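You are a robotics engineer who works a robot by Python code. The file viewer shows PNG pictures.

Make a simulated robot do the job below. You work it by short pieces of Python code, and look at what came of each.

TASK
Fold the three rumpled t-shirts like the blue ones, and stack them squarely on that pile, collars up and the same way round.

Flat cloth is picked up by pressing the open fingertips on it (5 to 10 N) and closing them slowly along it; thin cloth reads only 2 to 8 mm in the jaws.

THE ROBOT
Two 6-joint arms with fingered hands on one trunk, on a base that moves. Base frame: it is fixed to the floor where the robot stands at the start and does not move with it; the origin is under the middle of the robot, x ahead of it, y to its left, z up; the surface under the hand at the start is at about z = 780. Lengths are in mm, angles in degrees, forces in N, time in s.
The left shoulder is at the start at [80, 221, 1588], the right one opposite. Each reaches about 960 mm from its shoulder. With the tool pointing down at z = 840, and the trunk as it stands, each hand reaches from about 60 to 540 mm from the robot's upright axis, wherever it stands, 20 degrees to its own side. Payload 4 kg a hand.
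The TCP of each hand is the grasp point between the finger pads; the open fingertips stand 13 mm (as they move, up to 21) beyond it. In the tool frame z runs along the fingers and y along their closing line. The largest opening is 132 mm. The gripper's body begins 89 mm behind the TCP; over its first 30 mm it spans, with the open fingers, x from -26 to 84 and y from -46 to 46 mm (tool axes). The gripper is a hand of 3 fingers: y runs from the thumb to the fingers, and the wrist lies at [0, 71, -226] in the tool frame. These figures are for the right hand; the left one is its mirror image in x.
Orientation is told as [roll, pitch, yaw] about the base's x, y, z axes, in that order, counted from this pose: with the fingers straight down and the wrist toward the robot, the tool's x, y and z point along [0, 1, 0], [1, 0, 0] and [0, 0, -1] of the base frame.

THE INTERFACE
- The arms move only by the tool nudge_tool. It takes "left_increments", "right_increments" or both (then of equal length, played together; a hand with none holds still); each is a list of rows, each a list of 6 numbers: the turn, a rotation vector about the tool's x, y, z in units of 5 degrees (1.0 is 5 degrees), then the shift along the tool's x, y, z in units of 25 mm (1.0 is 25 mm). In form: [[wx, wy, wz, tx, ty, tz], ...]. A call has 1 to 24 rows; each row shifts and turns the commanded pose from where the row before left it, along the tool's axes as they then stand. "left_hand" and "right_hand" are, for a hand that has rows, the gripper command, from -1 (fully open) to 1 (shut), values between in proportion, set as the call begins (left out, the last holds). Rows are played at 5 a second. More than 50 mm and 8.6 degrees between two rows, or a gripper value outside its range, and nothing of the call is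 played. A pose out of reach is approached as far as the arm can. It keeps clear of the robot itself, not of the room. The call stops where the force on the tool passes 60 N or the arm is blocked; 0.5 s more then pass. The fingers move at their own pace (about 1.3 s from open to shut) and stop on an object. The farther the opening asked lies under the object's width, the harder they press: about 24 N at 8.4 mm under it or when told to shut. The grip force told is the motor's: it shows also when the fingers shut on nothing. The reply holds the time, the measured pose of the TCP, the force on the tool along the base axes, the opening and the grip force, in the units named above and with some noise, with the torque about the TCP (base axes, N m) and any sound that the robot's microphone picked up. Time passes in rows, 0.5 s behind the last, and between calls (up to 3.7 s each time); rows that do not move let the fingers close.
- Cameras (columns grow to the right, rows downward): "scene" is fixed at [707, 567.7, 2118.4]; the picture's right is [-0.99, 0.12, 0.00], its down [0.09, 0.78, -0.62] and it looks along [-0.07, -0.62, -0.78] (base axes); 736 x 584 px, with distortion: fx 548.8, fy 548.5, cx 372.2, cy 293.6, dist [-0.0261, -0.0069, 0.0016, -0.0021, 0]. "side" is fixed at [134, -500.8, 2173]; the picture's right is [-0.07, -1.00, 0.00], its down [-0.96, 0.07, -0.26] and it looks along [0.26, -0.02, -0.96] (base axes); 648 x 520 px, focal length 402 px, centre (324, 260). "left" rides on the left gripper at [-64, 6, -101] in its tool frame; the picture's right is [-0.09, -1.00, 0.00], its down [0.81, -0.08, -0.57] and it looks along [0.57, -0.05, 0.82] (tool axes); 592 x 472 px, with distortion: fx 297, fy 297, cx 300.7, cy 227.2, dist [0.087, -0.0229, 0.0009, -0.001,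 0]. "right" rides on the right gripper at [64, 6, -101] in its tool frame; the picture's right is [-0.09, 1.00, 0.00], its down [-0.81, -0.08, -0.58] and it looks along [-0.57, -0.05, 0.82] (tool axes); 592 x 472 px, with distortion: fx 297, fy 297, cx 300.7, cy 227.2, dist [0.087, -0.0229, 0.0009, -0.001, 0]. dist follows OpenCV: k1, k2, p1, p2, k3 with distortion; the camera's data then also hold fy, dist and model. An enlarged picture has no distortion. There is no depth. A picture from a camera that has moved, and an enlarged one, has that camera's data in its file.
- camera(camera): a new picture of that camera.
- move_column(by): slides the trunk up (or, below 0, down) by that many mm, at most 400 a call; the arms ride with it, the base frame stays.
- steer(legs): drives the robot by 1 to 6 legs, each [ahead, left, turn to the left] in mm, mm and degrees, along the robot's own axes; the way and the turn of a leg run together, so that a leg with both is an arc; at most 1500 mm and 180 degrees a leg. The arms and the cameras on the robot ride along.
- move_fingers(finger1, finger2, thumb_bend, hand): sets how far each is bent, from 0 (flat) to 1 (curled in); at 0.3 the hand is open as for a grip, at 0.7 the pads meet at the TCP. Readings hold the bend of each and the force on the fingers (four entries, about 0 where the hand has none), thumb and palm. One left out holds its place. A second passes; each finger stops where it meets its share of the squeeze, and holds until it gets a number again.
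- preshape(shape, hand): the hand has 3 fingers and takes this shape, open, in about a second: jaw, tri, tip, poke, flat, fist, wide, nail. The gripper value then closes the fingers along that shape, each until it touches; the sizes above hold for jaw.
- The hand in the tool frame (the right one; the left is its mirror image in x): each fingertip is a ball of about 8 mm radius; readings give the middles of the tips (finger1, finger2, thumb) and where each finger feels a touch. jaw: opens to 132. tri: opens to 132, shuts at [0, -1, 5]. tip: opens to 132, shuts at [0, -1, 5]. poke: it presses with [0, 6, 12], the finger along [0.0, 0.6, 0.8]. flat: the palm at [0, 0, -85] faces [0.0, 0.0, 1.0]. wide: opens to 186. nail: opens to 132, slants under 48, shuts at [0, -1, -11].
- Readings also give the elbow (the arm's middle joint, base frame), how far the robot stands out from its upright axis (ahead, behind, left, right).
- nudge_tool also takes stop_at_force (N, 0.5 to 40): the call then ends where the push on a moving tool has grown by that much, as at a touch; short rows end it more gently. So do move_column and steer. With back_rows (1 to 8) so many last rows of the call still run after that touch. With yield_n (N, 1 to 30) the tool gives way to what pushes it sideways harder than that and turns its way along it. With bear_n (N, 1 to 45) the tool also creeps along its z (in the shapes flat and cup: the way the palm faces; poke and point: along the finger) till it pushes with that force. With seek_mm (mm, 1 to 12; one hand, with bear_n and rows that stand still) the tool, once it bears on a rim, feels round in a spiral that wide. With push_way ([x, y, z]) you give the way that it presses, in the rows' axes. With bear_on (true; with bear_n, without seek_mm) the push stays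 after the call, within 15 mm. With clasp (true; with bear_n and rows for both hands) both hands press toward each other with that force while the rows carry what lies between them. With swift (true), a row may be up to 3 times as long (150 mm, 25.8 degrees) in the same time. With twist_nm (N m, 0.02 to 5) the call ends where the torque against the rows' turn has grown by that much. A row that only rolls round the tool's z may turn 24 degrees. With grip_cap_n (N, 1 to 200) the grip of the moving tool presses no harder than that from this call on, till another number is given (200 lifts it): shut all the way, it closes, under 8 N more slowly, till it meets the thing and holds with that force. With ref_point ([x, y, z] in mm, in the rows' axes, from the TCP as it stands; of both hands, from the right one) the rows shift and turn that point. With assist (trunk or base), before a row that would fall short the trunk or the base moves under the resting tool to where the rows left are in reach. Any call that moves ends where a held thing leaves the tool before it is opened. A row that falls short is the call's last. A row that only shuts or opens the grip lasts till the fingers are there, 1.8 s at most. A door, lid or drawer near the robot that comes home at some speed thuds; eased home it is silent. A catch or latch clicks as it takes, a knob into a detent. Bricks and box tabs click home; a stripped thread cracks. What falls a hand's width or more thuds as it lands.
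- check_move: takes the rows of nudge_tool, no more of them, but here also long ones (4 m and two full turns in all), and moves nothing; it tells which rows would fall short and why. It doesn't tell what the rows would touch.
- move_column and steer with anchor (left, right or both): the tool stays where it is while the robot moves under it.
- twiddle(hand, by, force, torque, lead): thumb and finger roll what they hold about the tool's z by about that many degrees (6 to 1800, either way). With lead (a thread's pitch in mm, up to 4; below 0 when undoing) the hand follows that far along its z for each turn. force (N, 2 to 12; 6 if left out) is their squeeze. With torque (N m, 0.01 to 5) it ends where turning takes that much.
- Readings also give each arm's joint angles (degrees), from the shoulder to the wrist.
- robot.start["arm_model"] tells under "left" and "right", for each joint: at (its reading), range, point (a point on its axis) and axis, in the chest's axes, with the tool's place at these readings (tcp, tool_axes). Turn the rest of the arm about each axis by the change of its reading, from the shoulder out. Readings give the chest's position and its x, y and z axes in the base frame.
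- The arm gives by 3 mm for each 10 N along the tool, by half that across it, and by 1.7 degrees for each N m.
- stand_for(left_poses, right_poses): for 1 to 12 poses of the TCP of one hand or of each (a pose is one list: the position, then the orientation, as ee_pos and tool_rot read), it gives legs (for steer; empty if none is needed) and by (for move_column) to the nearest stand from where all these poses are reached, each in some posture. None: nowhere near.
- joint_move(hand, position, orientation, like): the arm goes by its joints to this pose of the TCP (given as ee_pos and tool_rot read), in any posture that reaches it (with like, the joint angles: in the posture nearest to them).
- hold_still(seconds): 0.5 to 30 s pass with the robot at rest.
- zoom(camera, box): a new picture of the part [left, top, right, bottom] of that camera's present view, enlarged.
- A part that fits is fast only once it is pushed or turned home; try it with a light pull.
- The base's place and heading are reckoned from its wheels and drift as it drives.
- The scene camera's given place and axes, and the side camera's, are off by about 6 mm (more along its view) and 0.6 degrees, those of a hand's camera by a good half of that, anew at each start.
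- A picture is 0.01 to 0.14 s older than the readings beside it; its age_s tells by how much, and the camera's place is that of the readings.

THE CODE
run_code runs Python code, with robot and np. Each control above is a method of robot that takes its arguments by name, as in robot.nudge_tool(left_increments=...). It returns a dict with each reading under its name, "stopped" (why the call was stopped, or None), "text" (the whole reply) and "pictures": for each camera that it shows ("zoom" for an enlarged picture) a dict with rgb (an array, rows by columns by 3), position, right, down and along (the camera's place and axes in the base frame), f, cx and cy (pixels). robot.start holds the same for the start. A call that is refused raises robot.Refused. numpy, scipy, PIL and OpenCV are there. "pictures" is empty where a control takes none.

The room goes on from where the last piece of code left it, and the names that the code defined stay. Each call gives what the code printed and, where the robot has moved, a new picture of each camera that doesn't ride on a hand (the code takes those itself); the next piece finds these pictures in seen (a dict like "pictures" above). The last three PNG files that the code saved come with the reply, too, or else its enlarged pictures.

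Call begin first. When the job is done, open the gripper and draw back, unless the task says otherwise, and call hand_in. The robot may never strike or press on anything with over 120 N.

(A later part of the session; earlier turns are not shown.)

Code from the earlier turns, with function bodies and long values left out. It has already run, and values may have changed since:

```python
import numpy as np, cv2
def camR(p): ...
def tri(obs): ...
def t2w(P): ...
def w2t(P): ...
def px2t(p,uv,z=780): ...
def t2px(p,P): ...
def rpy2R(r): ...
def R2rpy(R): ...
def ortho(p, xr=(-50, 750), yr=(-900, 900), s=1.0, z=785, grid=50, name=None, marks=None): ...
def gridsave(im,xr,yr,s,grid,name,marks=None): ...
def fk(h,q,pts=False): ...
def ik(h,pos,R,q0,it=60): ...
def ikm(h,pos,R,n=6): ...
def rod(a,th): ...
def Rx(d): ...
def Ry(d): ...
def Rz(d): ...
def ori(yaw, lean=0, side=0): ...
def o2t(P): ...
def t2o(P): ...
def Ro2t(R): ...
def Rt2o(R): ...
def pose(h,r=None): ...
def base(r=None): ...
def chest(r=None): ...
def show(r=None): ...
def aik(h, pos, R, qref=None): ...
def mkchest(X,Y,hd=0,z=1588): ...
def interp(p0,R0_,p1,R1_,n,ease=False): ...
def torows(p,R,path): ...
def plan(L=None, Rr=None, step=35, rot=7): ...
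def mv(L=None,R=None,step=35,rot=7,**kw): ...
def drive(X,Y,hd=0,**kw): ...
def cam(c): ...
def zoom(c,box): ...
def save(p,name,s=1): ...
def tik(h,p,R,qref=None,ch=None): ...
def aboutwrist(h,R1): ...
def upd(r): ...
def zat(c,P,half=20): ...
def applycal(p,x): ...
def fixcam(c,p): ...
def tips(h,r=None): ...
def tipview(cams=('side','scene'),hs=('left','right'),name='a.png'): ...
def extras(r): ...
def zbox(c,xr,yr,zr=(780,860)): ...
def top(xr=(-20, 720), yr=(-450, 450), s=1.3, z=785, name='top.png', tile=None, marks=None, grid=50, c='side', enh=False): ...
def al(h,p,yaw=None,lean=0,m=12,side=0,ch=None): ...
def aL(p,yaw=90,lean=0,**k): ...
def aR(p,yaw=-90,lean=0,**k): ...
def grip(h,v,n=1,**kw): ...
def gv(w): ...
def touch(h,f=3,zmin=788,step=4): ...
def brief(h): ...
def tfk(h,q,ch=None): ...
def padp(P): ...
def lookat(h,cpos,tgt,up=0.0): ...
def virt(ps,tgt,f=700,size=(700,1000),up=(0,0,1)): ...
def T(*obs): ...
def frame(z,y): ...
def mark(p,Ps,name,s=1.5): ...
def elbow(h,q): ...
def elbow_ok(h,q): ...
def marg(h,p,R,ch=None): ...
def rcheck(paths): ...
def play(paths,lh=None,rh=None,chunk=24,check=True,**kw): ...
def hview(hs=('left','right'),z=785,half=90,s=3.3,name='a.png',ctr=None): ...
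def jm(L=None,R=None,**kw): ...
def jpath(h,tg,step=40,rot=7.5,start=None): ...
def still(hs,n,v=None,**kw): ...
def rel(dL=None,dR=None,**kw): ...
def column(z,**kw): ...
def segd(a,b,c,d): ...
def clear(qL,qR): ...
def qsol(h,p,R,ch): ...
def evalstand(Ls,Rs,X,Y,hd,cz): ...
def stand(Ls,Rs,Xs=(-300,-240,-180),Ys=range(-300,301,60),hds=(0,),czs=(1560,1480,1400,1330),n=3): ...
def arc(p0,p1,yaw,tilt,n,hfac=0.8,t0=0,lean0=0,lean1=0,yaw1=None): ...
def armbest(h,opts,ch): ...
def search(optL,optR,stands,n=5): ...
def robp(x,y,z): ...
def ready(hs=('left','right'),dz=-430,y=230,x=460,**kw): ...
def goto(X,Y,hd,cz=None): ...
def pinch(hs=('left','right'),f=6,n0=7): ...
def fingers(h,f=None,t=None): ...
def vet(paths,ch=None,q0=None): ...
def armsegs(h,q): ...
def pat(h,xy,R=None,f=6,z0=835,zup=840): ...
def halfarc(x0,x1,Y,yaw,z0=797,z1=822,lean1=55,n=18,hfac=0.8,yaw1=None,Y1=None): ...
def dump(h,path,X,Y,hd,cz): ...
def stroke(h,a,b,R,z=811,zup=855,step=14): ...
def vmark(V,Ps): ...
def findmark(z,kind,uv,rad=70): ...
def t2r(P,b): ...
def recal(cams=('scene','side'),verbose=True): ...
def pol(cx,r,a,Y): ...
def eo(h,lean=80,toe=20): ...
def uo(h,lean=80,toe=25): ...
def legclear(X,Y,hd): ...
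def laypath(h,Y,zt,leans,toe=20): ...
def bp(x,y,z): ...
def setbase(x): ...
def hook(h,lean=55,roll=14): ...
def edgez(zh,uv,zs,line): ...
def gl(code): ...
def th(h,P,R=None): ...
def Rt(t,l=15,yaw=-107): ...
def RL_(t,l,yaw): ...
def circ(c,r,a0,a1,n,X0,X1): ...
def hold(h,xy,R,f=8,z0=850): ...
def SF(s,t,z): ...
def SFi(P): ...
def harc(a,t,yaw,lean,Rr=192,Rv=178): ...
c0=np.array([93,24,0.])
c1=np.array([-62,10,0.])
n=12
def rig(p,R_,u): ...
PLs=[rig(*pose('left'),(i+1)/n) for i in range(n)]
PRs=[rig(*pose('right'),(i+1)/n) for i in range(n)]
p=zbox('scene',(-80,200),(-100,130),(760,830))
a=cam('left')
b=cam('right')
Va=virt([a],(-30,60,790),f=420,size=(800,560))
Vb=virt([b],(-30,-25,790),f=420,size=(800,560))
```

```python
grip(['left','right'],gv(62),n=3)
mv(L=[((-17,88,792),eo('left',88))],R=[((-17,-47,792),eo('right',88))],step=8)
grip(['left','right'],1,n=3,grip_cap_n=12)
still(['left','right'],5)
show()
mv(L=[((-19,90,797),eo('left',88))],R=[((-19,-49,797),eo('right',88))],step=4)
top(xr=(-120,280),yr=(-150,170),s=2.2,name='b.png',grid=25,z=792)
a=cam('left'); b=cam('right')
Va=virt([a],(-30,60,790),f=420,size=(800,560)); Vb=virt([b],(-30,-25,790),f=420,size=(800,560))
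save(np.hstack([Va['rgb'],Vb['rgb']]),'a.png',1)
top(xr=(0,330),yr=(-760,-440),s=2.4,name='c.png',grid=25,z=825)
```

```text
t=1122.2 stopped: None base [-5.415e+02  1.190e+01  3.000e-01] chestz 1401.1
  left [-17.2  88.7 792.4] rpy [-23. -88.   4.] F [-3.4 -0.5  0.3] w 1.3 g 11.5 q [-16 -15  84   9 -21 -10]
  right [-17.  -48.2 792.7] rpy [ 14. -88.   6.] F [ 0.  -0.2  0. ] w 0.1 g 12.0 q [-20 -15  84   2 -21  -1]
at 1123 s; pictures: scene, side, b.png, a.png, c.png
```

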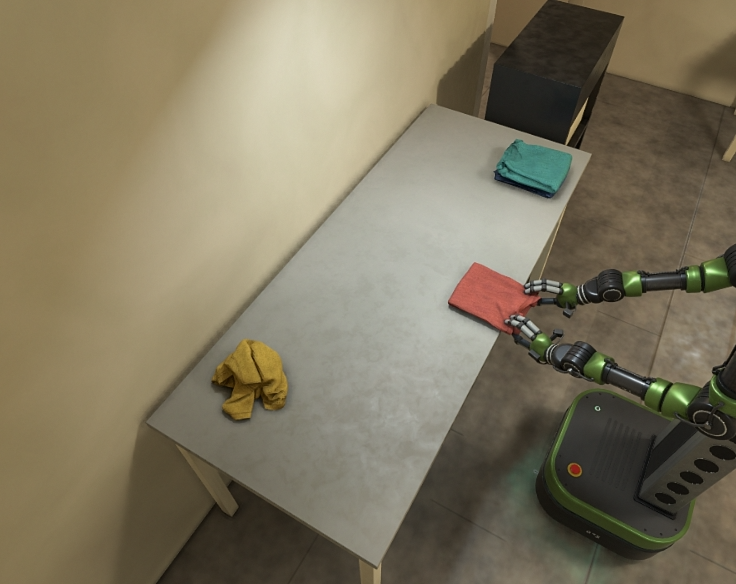

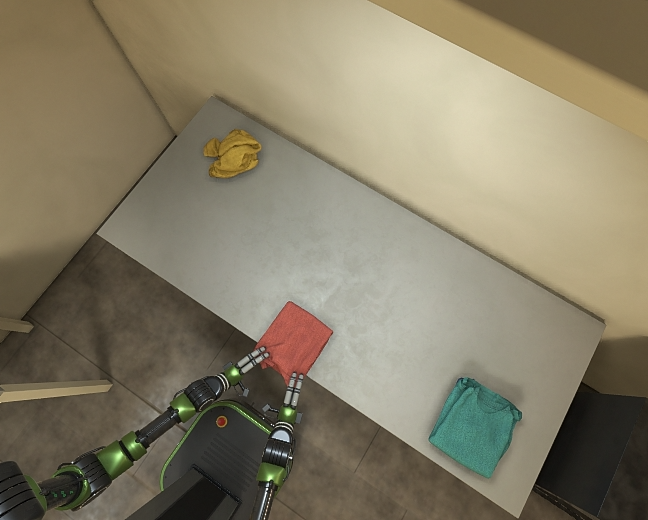

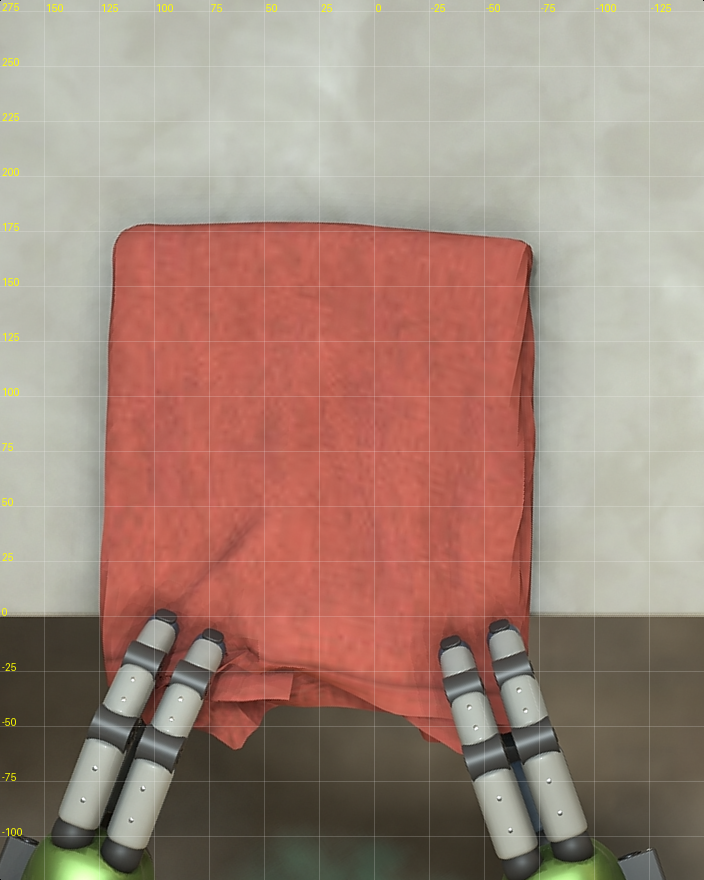

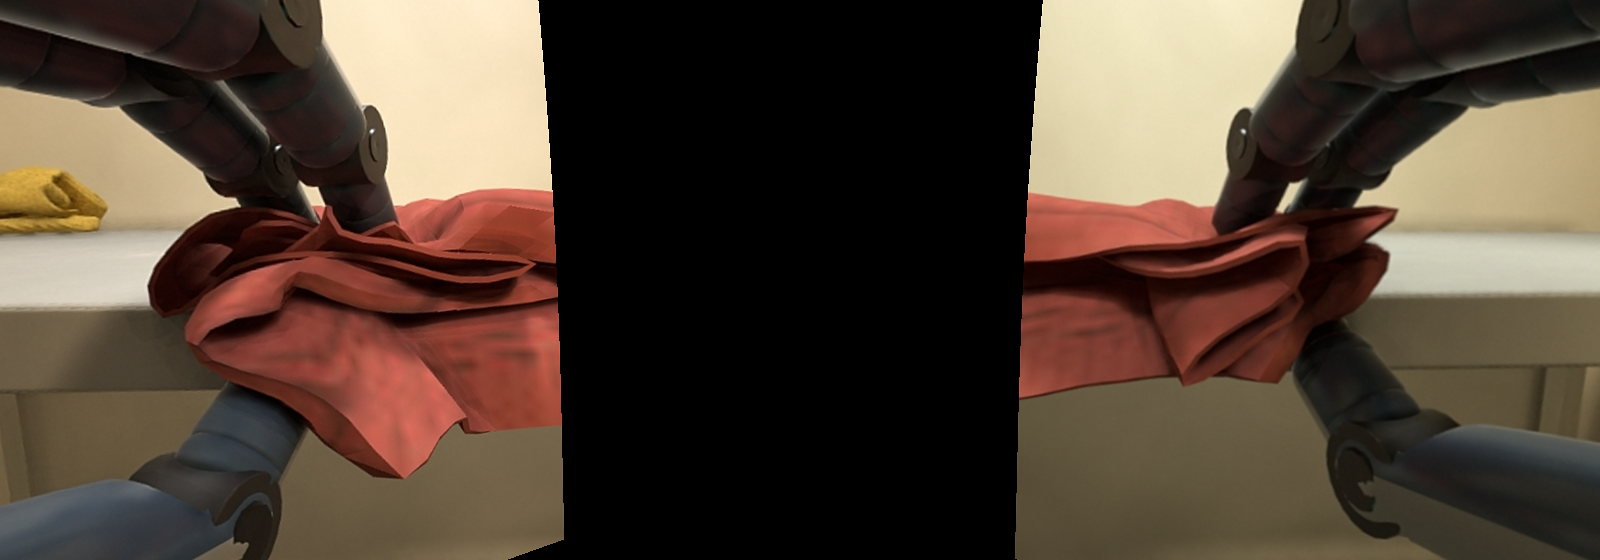

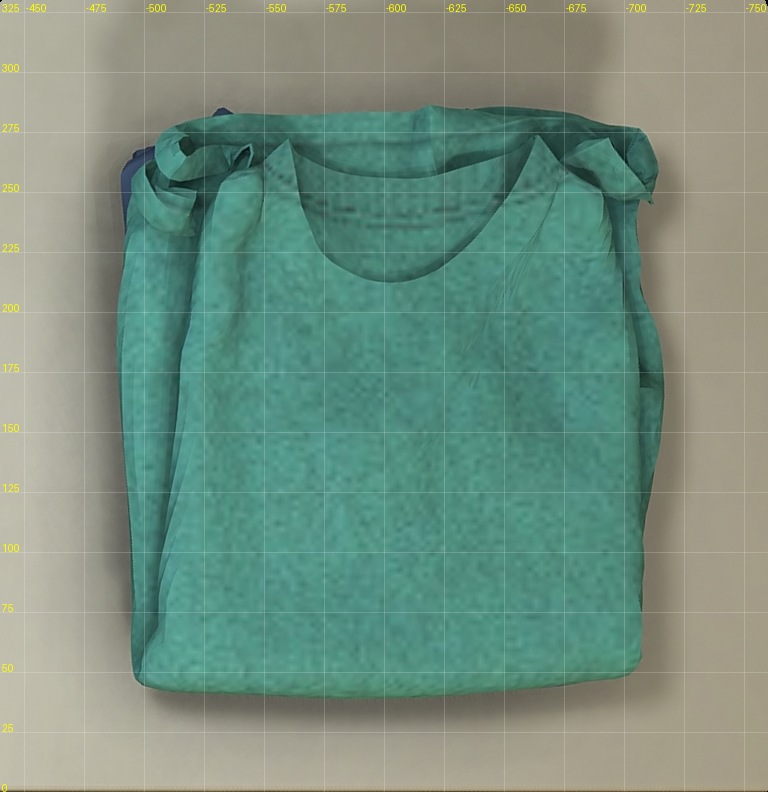

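```python
def both(X,z,l,YL,YR,toe=20): return ((X,YL,z),eo('left',l,toe)),((X,YR,z),eo('right',l,toe))
def way(pts,YL,YR,**kw):
    W=[both(*p,YL,YR) for p in pts]
    return mv(L=[w[0] for w in W],R=[w[1] for w in W],**kw)
way([(-10,840,85),(12,893,80),(70,955,70),(125,1000,62),(120,1095,60)],90,-49,step=25)
column(1588,anchor='both')
show()
p=zbox('scene',(20,220),(-100,130),(860,1120)); save(p,'b.png',1.5)
```

```text
t=1130.9 stopped: None base [-5.416e+02  1.190e+01  3.000e-01] chestz 1587.6
  left [ 121.5   90.2 1092.8] rpy [-20. -60.   0.] F [-0.2 -0.5 -0.6] w 0.4 g 5.2 q [ -9   9  94  12 -83  -6]
  right [ 120.2  -47.6 1092.8] rpy [ 20. -60.   0.] F [-0.3  0.4 -0.4] w 0.1 g 12.3 q [-11   9  94  11 -82  -4]
at 1131 s; pictures: scene, side, b.png
```

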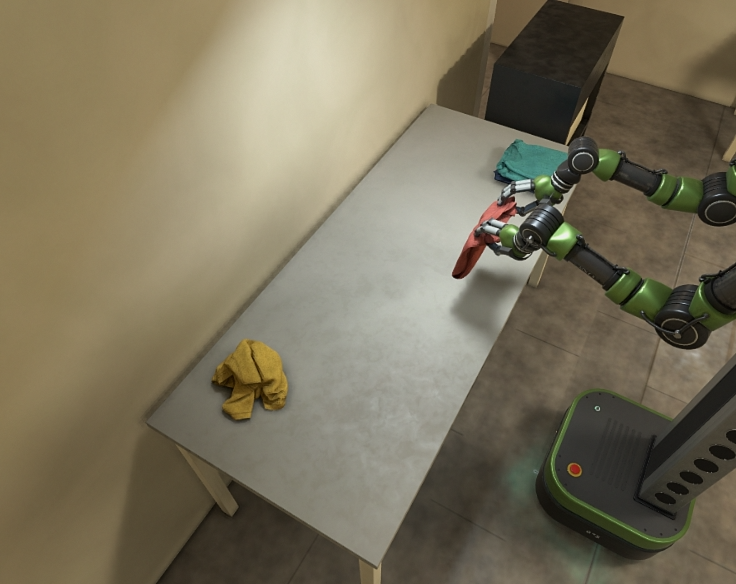

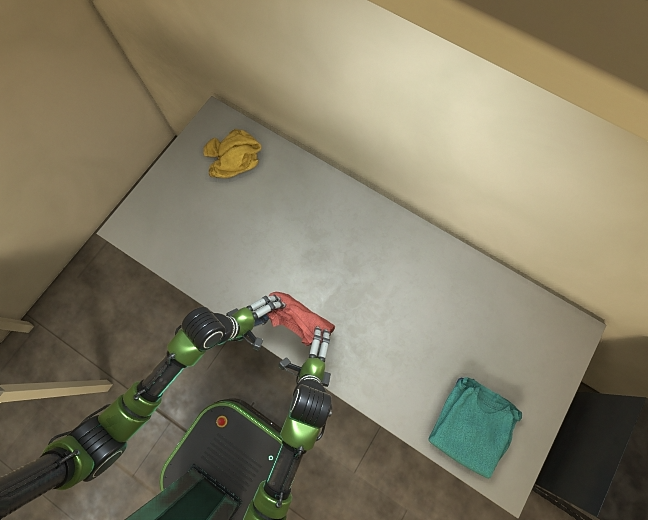

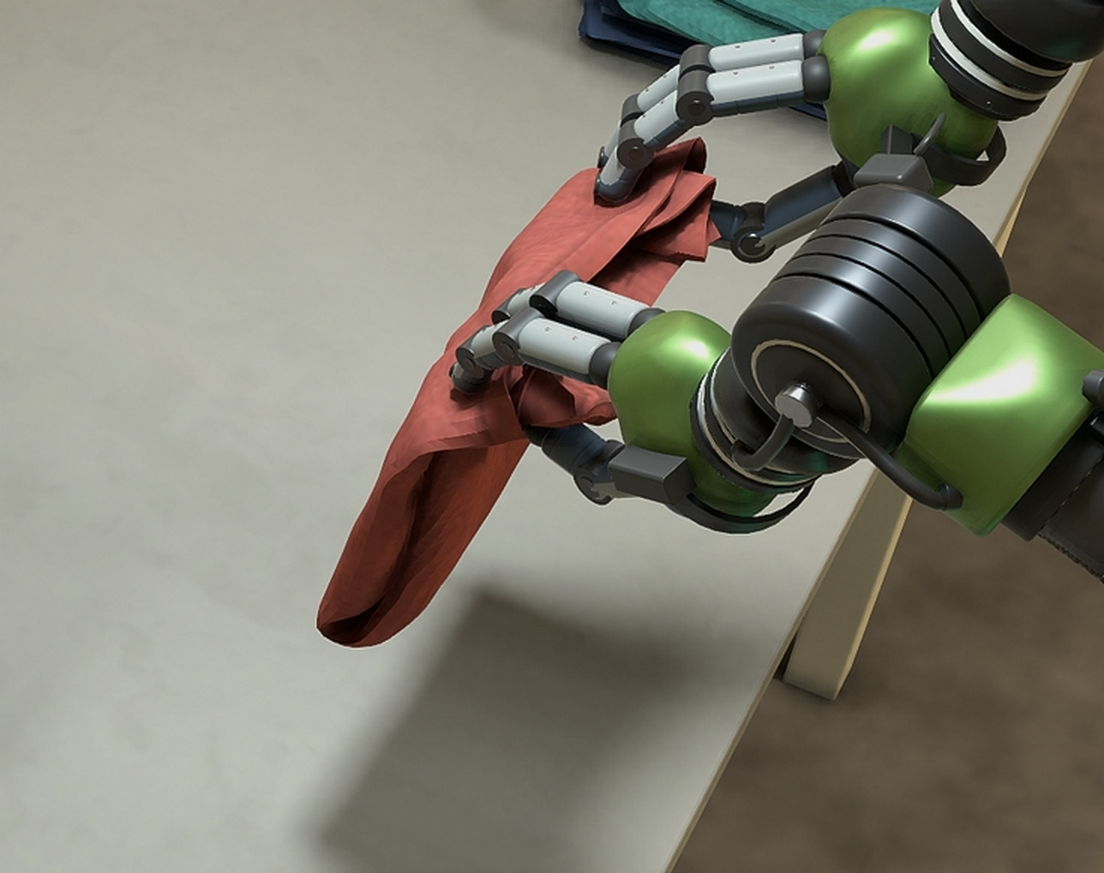

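```python
goto(-360,-400,-10)
recal()
show()
zt=832; YL=-534; YR=-672
way([(120,1095,58),(30,zt+232,56)],YL,YR)
show()
ps=zbox('scene',(-20,200),(-720,-480),(800,1080)); save(ps,'a.png',1.5)
pd=zbox('side',(-20,200),(-720,-480),(800,1080)); save(pd,'b.png',1.5)
tipview(name='c.png')
```

```text
recal ['red', 'led'] [-14.14  -4.79  -0.3 ]
t=1135.2 stopped: None base [-367.9 -402.9  -10.3] chestz 1586.2
  left [ 294.1 -443.7 1093.7] rpy [-20. -60. -10.] F [ 0.5 -0.1 -1. ] w 0.4 g 5.1 q [ -9   9  95  12 -83  -6]
  right [ 268.3 -579.7 1094. ] rpy [ 20. -60. -10.] F [ 0.5 -0.2  0. ] w 0.1 g 11.8 q [-11   9  94  11 -82  -4]
t=1138.4 stopped: None base [-367.9 -402.8  -10.3] chestz 1586.1
  left [  29.5 -533.7 1066. ] rpy [-20. -56.  -0.] F [ 1.  -1.  -0.3] w 0.4 g 5.9 q [-50 -13 114  -5 -81  46]
  right [  29.4 -671.  1062.3] rpy [ 20. -56.  -0.] F [-0.3  0.4 -0.4] w 0.1 g 12.2 q [ 17 -20 120  20 -94 -40]
at 1140 s; pictures: scene, side, a.png, b.png, c.png
```

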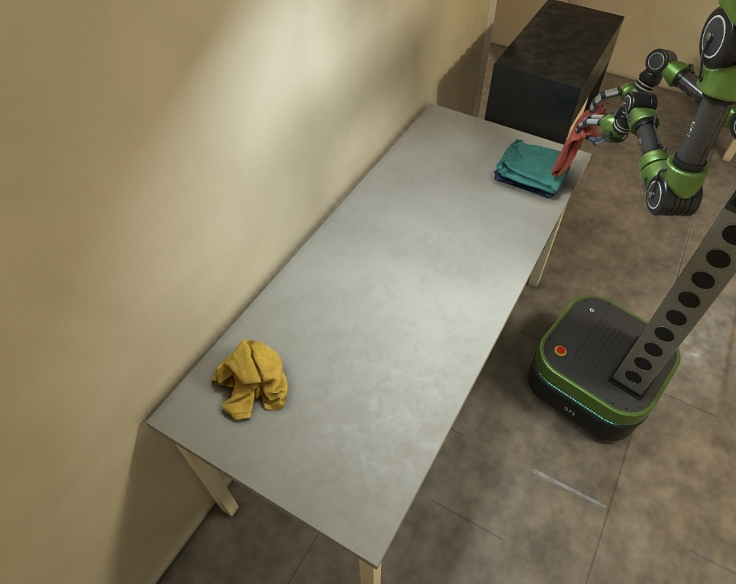

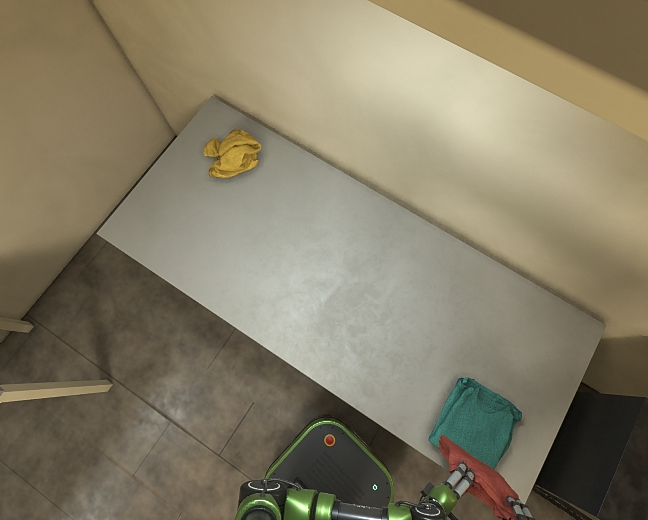

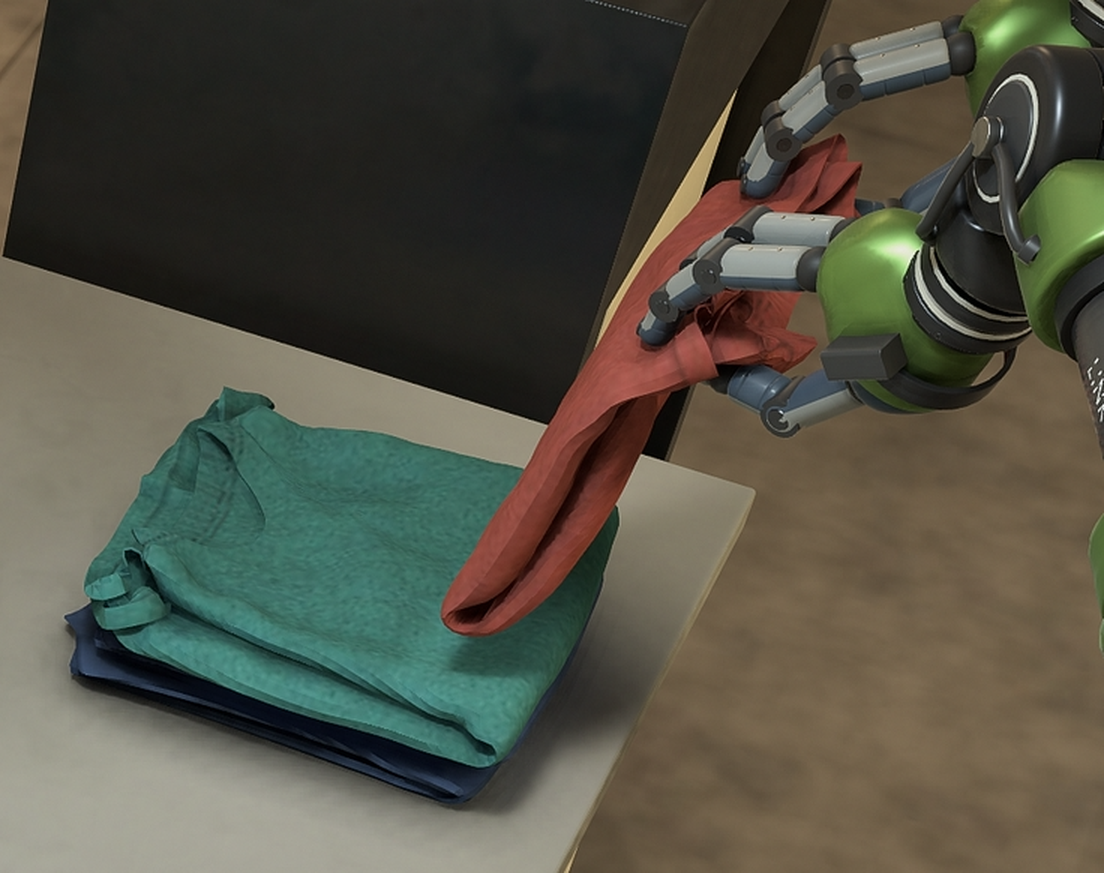

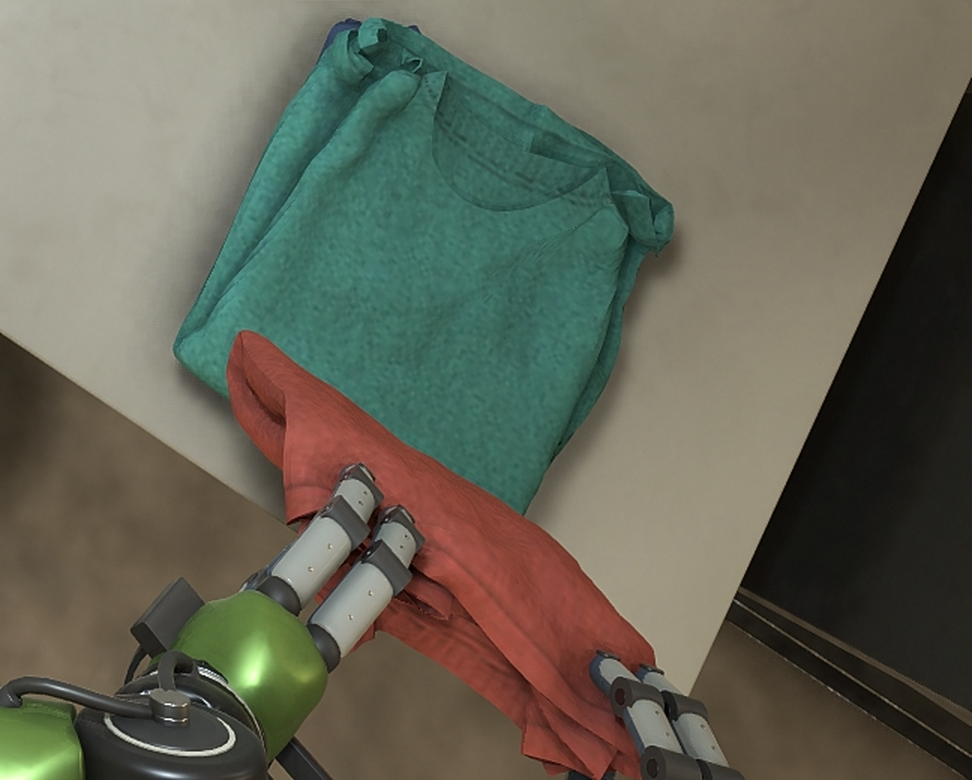

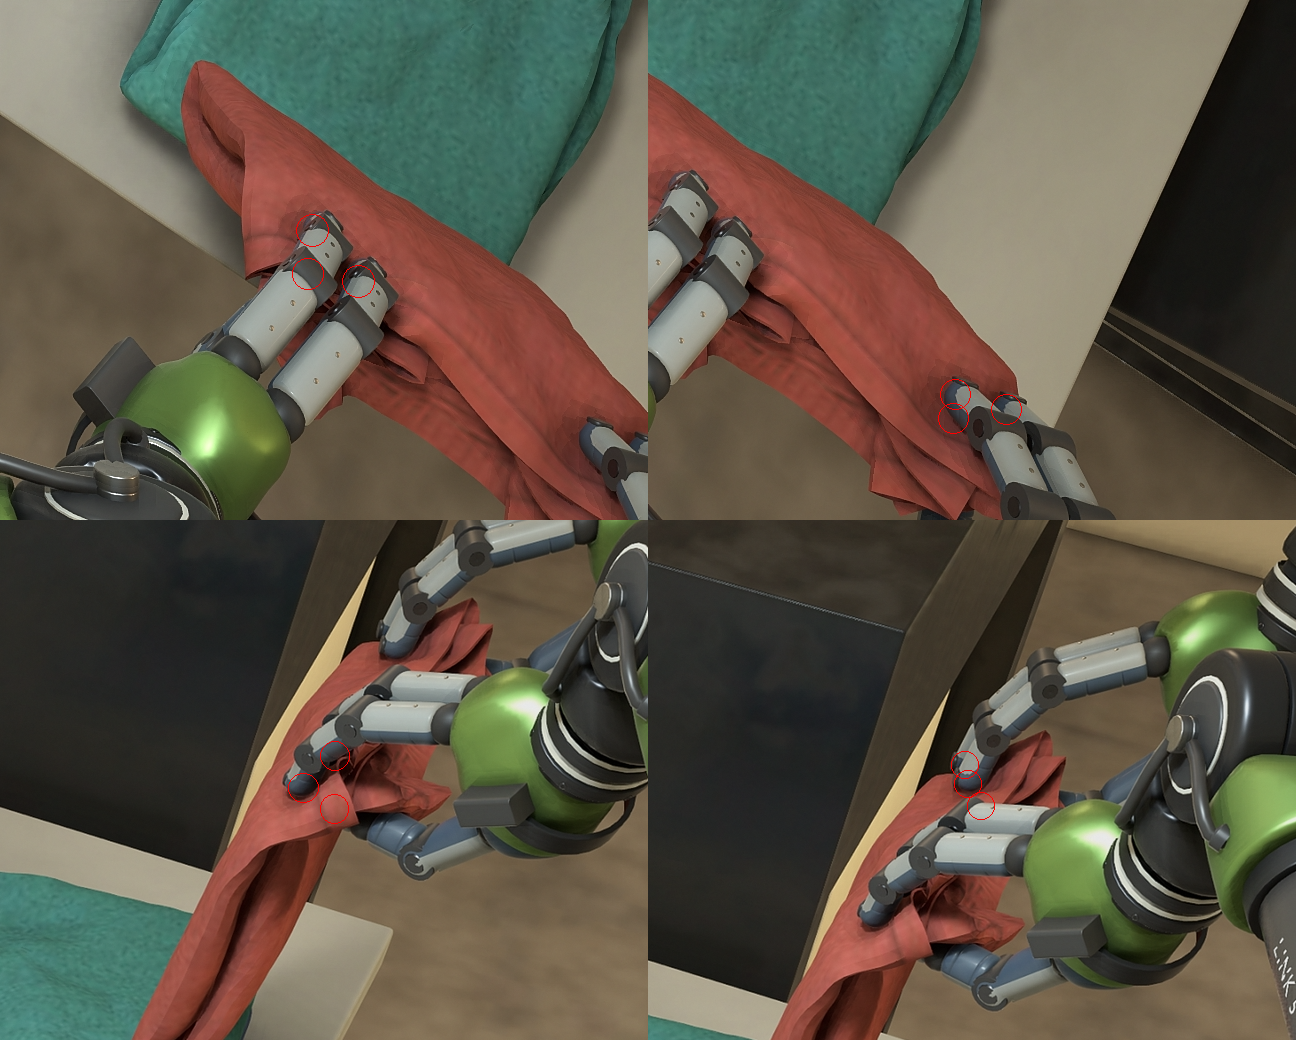

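```python
T((ps,(447/1.5,620/1.5)),(pd,(243/1.5,333/1.5)))
T((ps,(470/1.5,634/1.5)),(pd,(231/1.5,358/1.5)))
T((ps,(494/1.5,755/1.5)),(pd,(176/1.5,350/1.5)))
T((ps,(140/1.5,545/1.5)),(pd,(445/1.5,72/1.5)))
T((ps,(264/1.5,520/1.5)),(pd,(497/1.5,211/1.5)))
T((ps,(222/1.5,388/1.5)),(pd,(672/1.5,215/1.5)))
```

```text
[  84. -503.  898.] [8.2 8.2]
[  70. -505.  893.] [9.4 9.4]
[  48. -496.  833.] [0.5 0.5]
[ 265. -554.  841.] [2.7 2.7]
[ 216. -618.  833.] [0.3 0.3]
[ 270. -700.  845.] [2.4 2.4]
at 1140 s; pictures: none, as the robot has not moved
```

```python
zt=833
way([(12,zt+192,53)],YL,YR,step=12)
ps=zbox('scene',(-20,200),(-720,-480),(800,1040)); save(ps,'a.png',1.5)
pd=zbox('side',(-20,200),(-720,-480),(800,1040)); save(pd,'b.png',1.5)
```

```text
at 1142 s; pictures: scene, side, a.png, b.png
```

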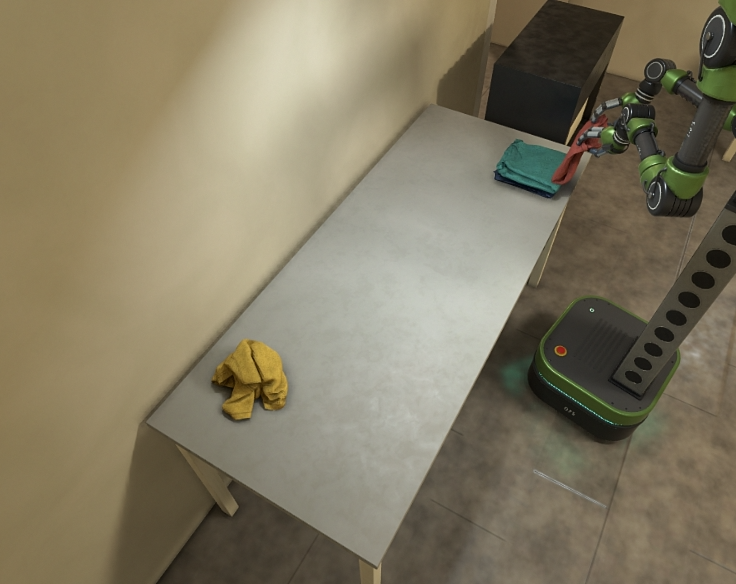

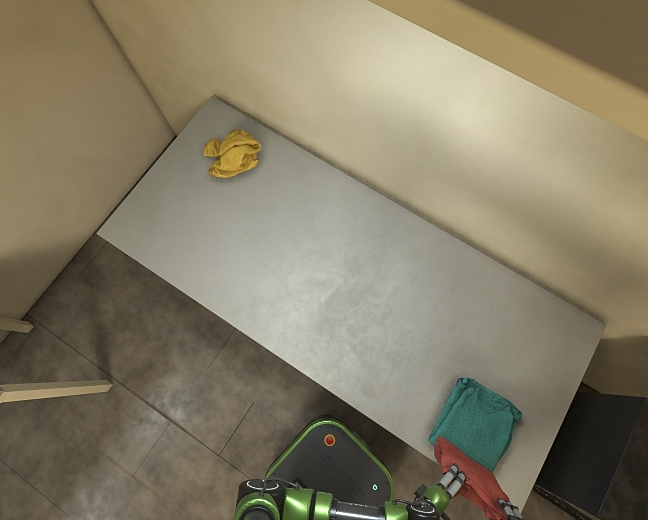

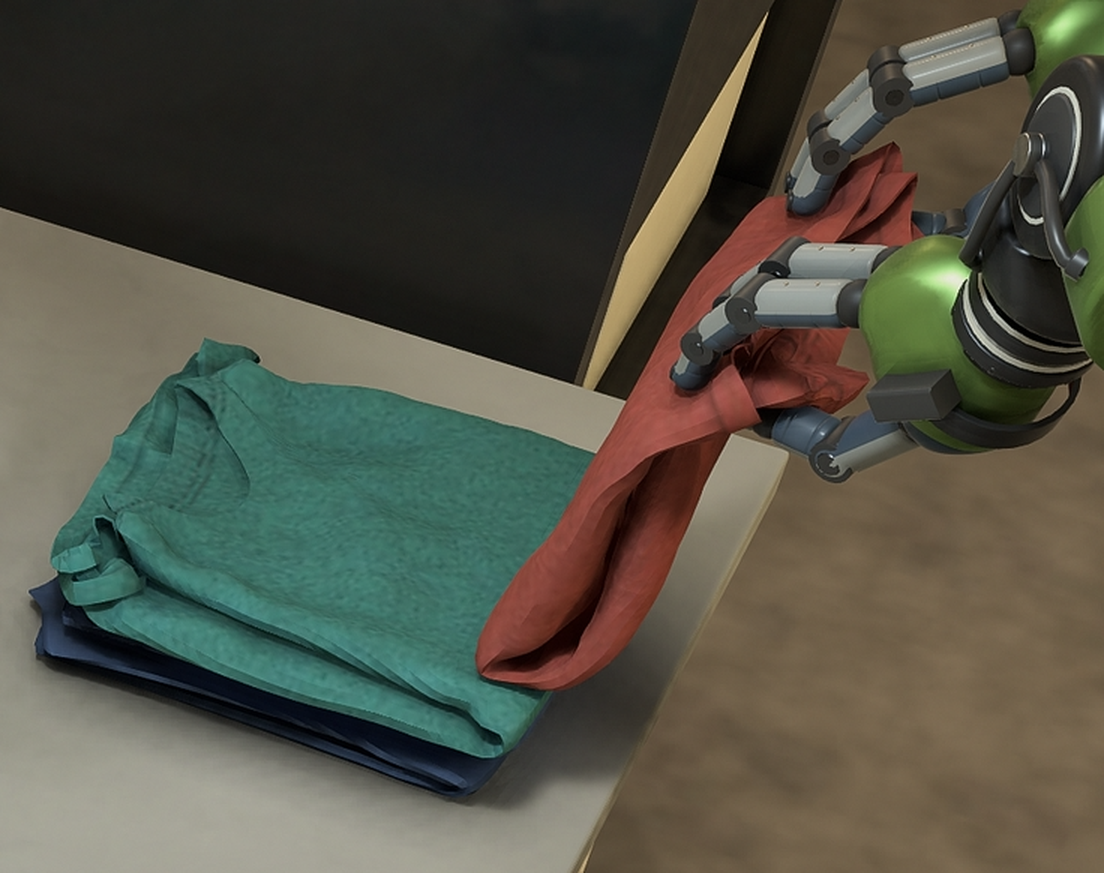

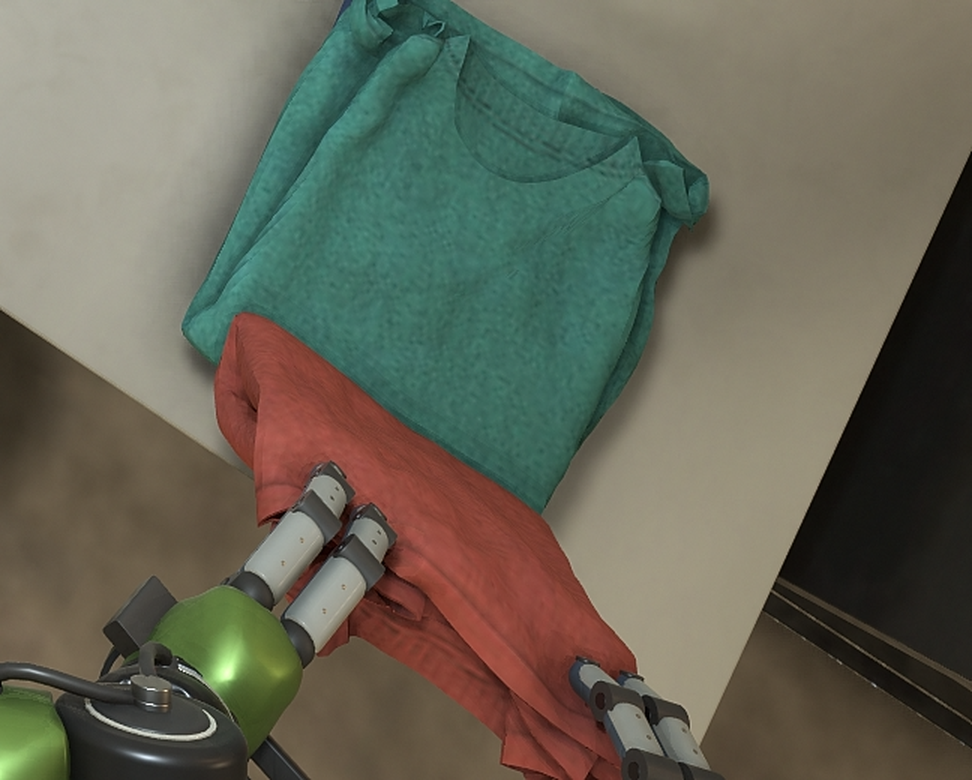

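```python
T((ps,(478/1.5,668/1.5)),(pd,(237/1.5,316/1.5)))
T((ps,(556/1.5,686/1.5)),(pd,(216/1.5,385/1.5)))
T((ps,(502/1.5,745/1.5)),(pd,(183/1.5,328/1.5)))
T((ps,(757/1.5,420/1.5)),(pd,(259/1.5,524/1.5)))
```

```text
[  69. -509.  859.] [1.3 1.3]
[  34. -516.  858.] [2.2 2.2]
[  48. -495.  833.] [0.5 0.5]
[  -7. -510. 1023.] [0.3 0.3]
at 1142 s; pictures: none, as the robot has not moved
```

```python
ps=zbox('scene',(0,120),(-700,-480),(820,920)); save(ps,'a.png',1.3)
a=cam('left'); b=cam('right')
Va=virt([a],(45,-560,860),f=700,size=(700,600)); Vb=virt([b],(45,-650,860),f=700,size=(700,600))
save(np.hstack([Va['rgb'],Vb['rgb']]),'b.png',1)
```

```text
at 1142 s; pictures: a.png, b.png
```

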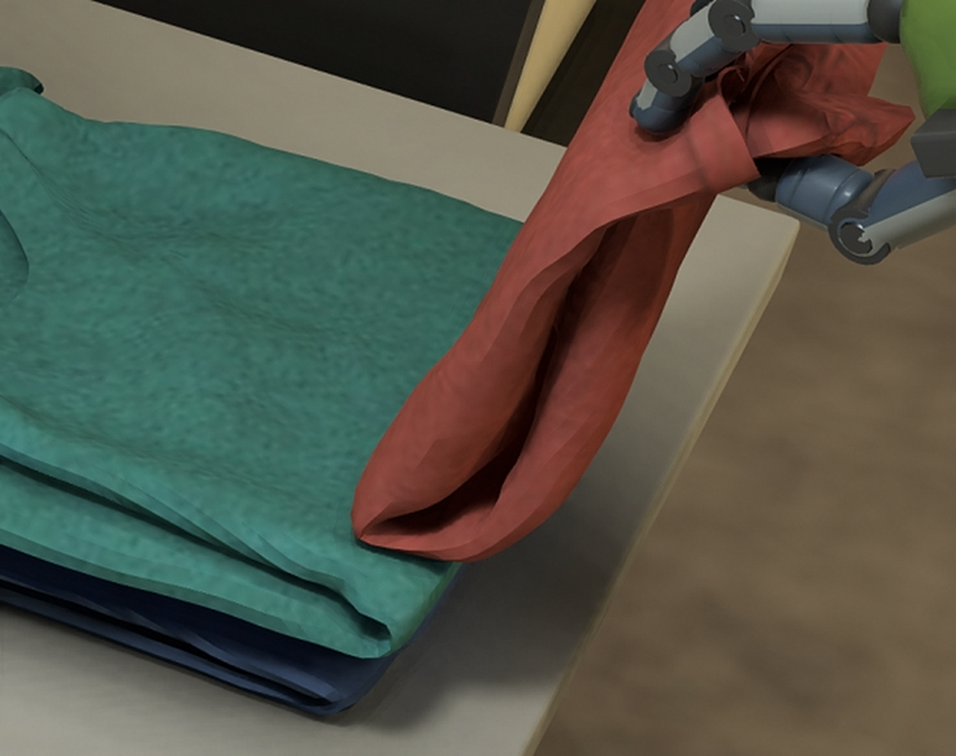

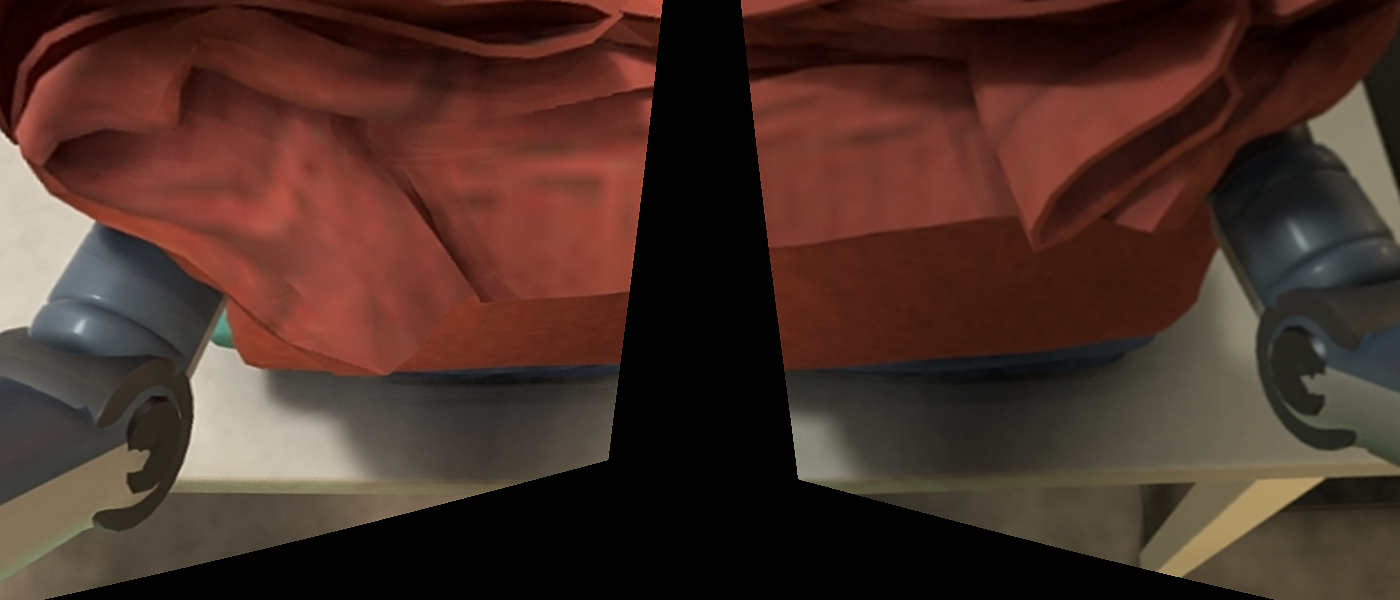

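```python
way([(12,1056,53),(-2,1056,53)],YL,YR,step=12)
still(['left','right'],4)
way([(0,1038,53),(25,1027,50),(62,1014,44),(118,984,36)],YL,YR,step=12)
show()
ps=zbox('scene',(0,240),(-720,-480),(800,1000)); save(ps,'a.png',1.5)
pd=zbox('side',(0,240),(-720,-480),(800,1000)); save(pd,'b.png',1.5)
```

```text
t=1148.3 stopped: None base [-367.9 -402.8  -10.3] chestz 1586.1
  left [ 117.6 -534.   984.4] rpy [-20. -36.  -0.] F [ 0.1  0.2 -0.4] w 0.5 g 5.0 q [-30   2  92  15 -88  29]
  right [ 115.1 -671.1  982.1] rpy [ 20. -36.   0.] F [-0.1  0.8 -0.8] w 0.1 g 12.6 q [   6    2   92   13 -104  -27]
at 1148 s; pictures: scene, side, a.png, b.png
```

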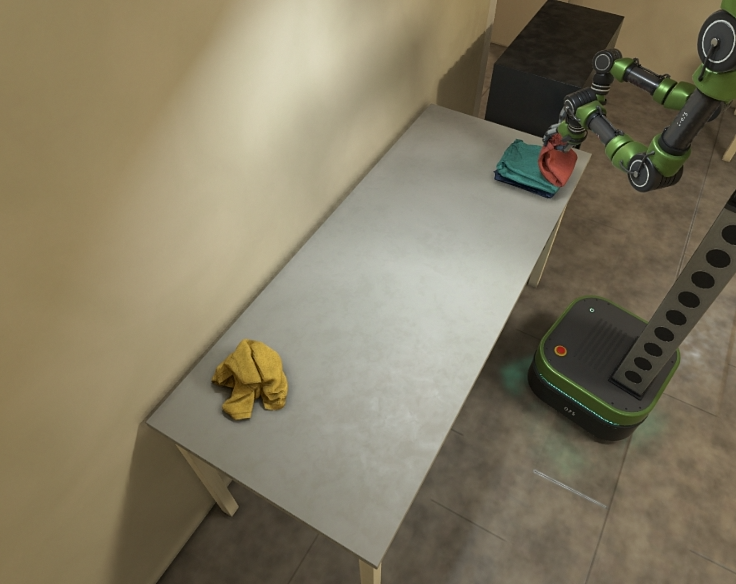

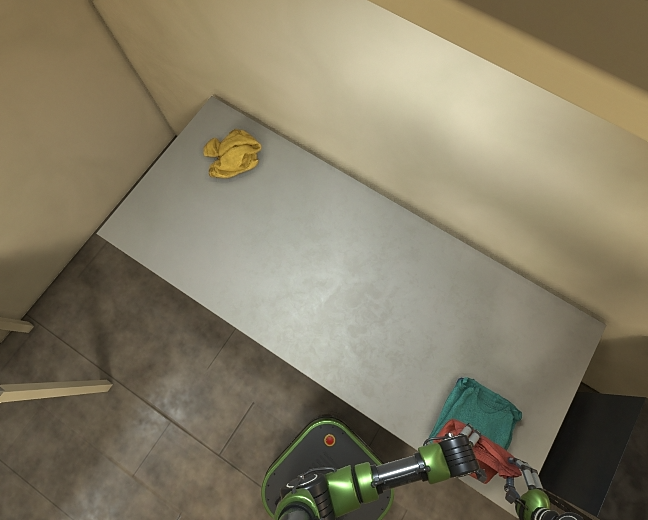

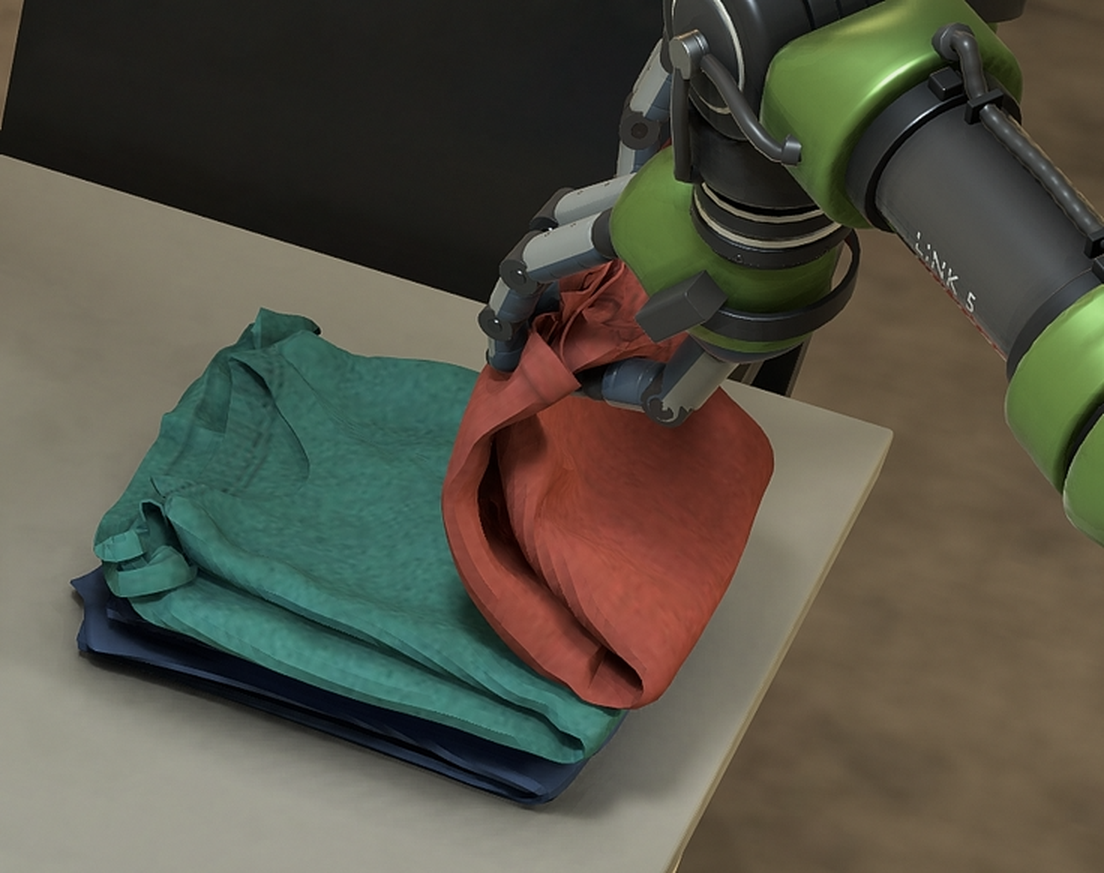

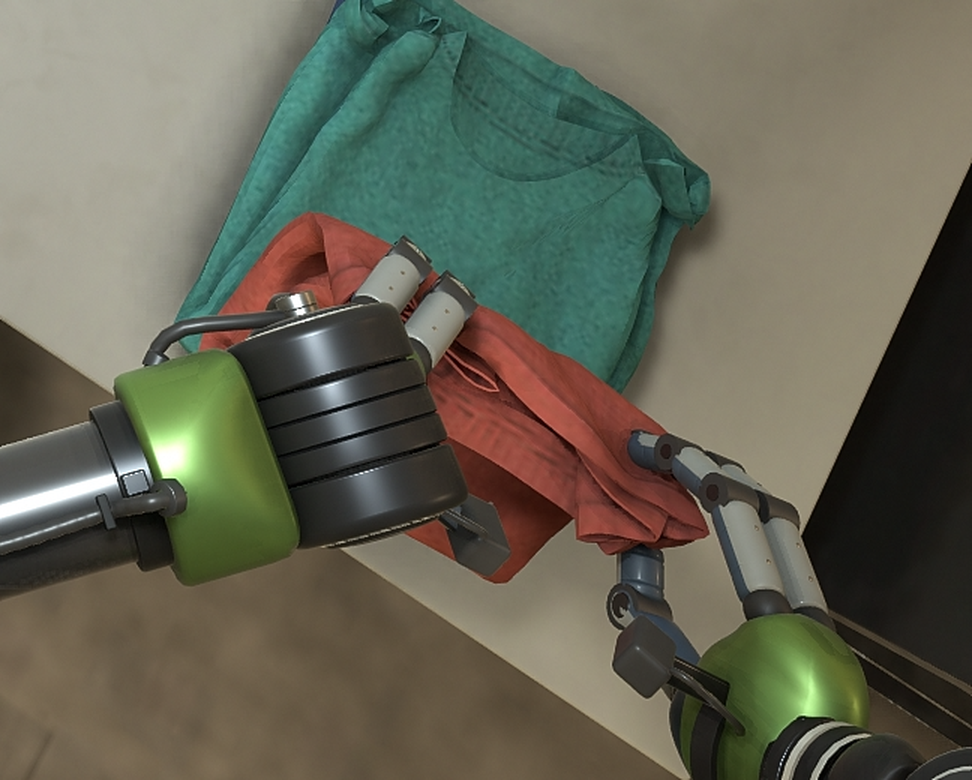

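```python
T((ps,(772/1.5,452/1.5)),(pd,(503/1.5,581/1.5)))
for z in(850,860,870): print(z,px2t(ps,(655/1.5,700/1.5),z).round(),px2t(ps,(712/1.5,610/1.5),z).round(),px2t(pd,(503/1.5,581/1.5),z).round(),px2t(pd,(420/1.5,543/1.5),z).round())
```

```text
[  34. -686.  864.] [0.1 0.1]
850 [  29. -518.  850.] [  26. -587.  850.] [  34. -692.  850.] [  26. -647.  850.]
860 [  28. -506.  860.] [  25. -574.  860.] [  34. -687.  860.] [  27. -643.  860.]
870 [  26. -493.  870.] [  23. -561.  870.] [  34. -683.  870.] [  27. -639.  870.]
at 1148 s; pictures: none, as the robot has not moved
```

```python
drive(-215,-400,-10,anchor='both')
recal(); show()
way([(150,988,32)],YL,YR,step=10)
ps=zbox('scene',(0,240),(-720,-480),(800,1000)); save(ps,'a.png',1.5)
show()
```

```text
recal ['red', 'led'] [ 4.98 -5.71  0.15]
t=1152.2 stopped: None base [-214.8 -402.7  -10.4] chestz 1586.4
  left [ 122.  -539.   986.2] rpy [-20. -36.   0.] F [-0.3  0.2 -0.5] w 0.5 g 5.2 q [-50 -12 106  12 -84  48]
  right [ 120.3 -676.6  981.9] rpy [ 20. -36.   0.] F [-0.3  0.9  0.1] w 0.1 g 12.3 q [  17  -19  112   11 -104  -38]
t=1153.5 stopped: None base [-214.9 -402.7  -10.4] chestz 1586.7
  left [ 151.3 -533.7  984.6] rpy [-20. -32.   0.] F [-0.5 -0.6  0.8] w 0.3 g 5.7 q [-43 -10 105  17 -88  42]
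  right [ 149.4 -670.7  987.6] rpy [ 20. -32.  -0.] F [0.9 0.4 0.4] w 0.1 g 12.1 q [  12  -14  109   11 -110  -32]
at 1154 s; pictures: scene, side, a.png
```

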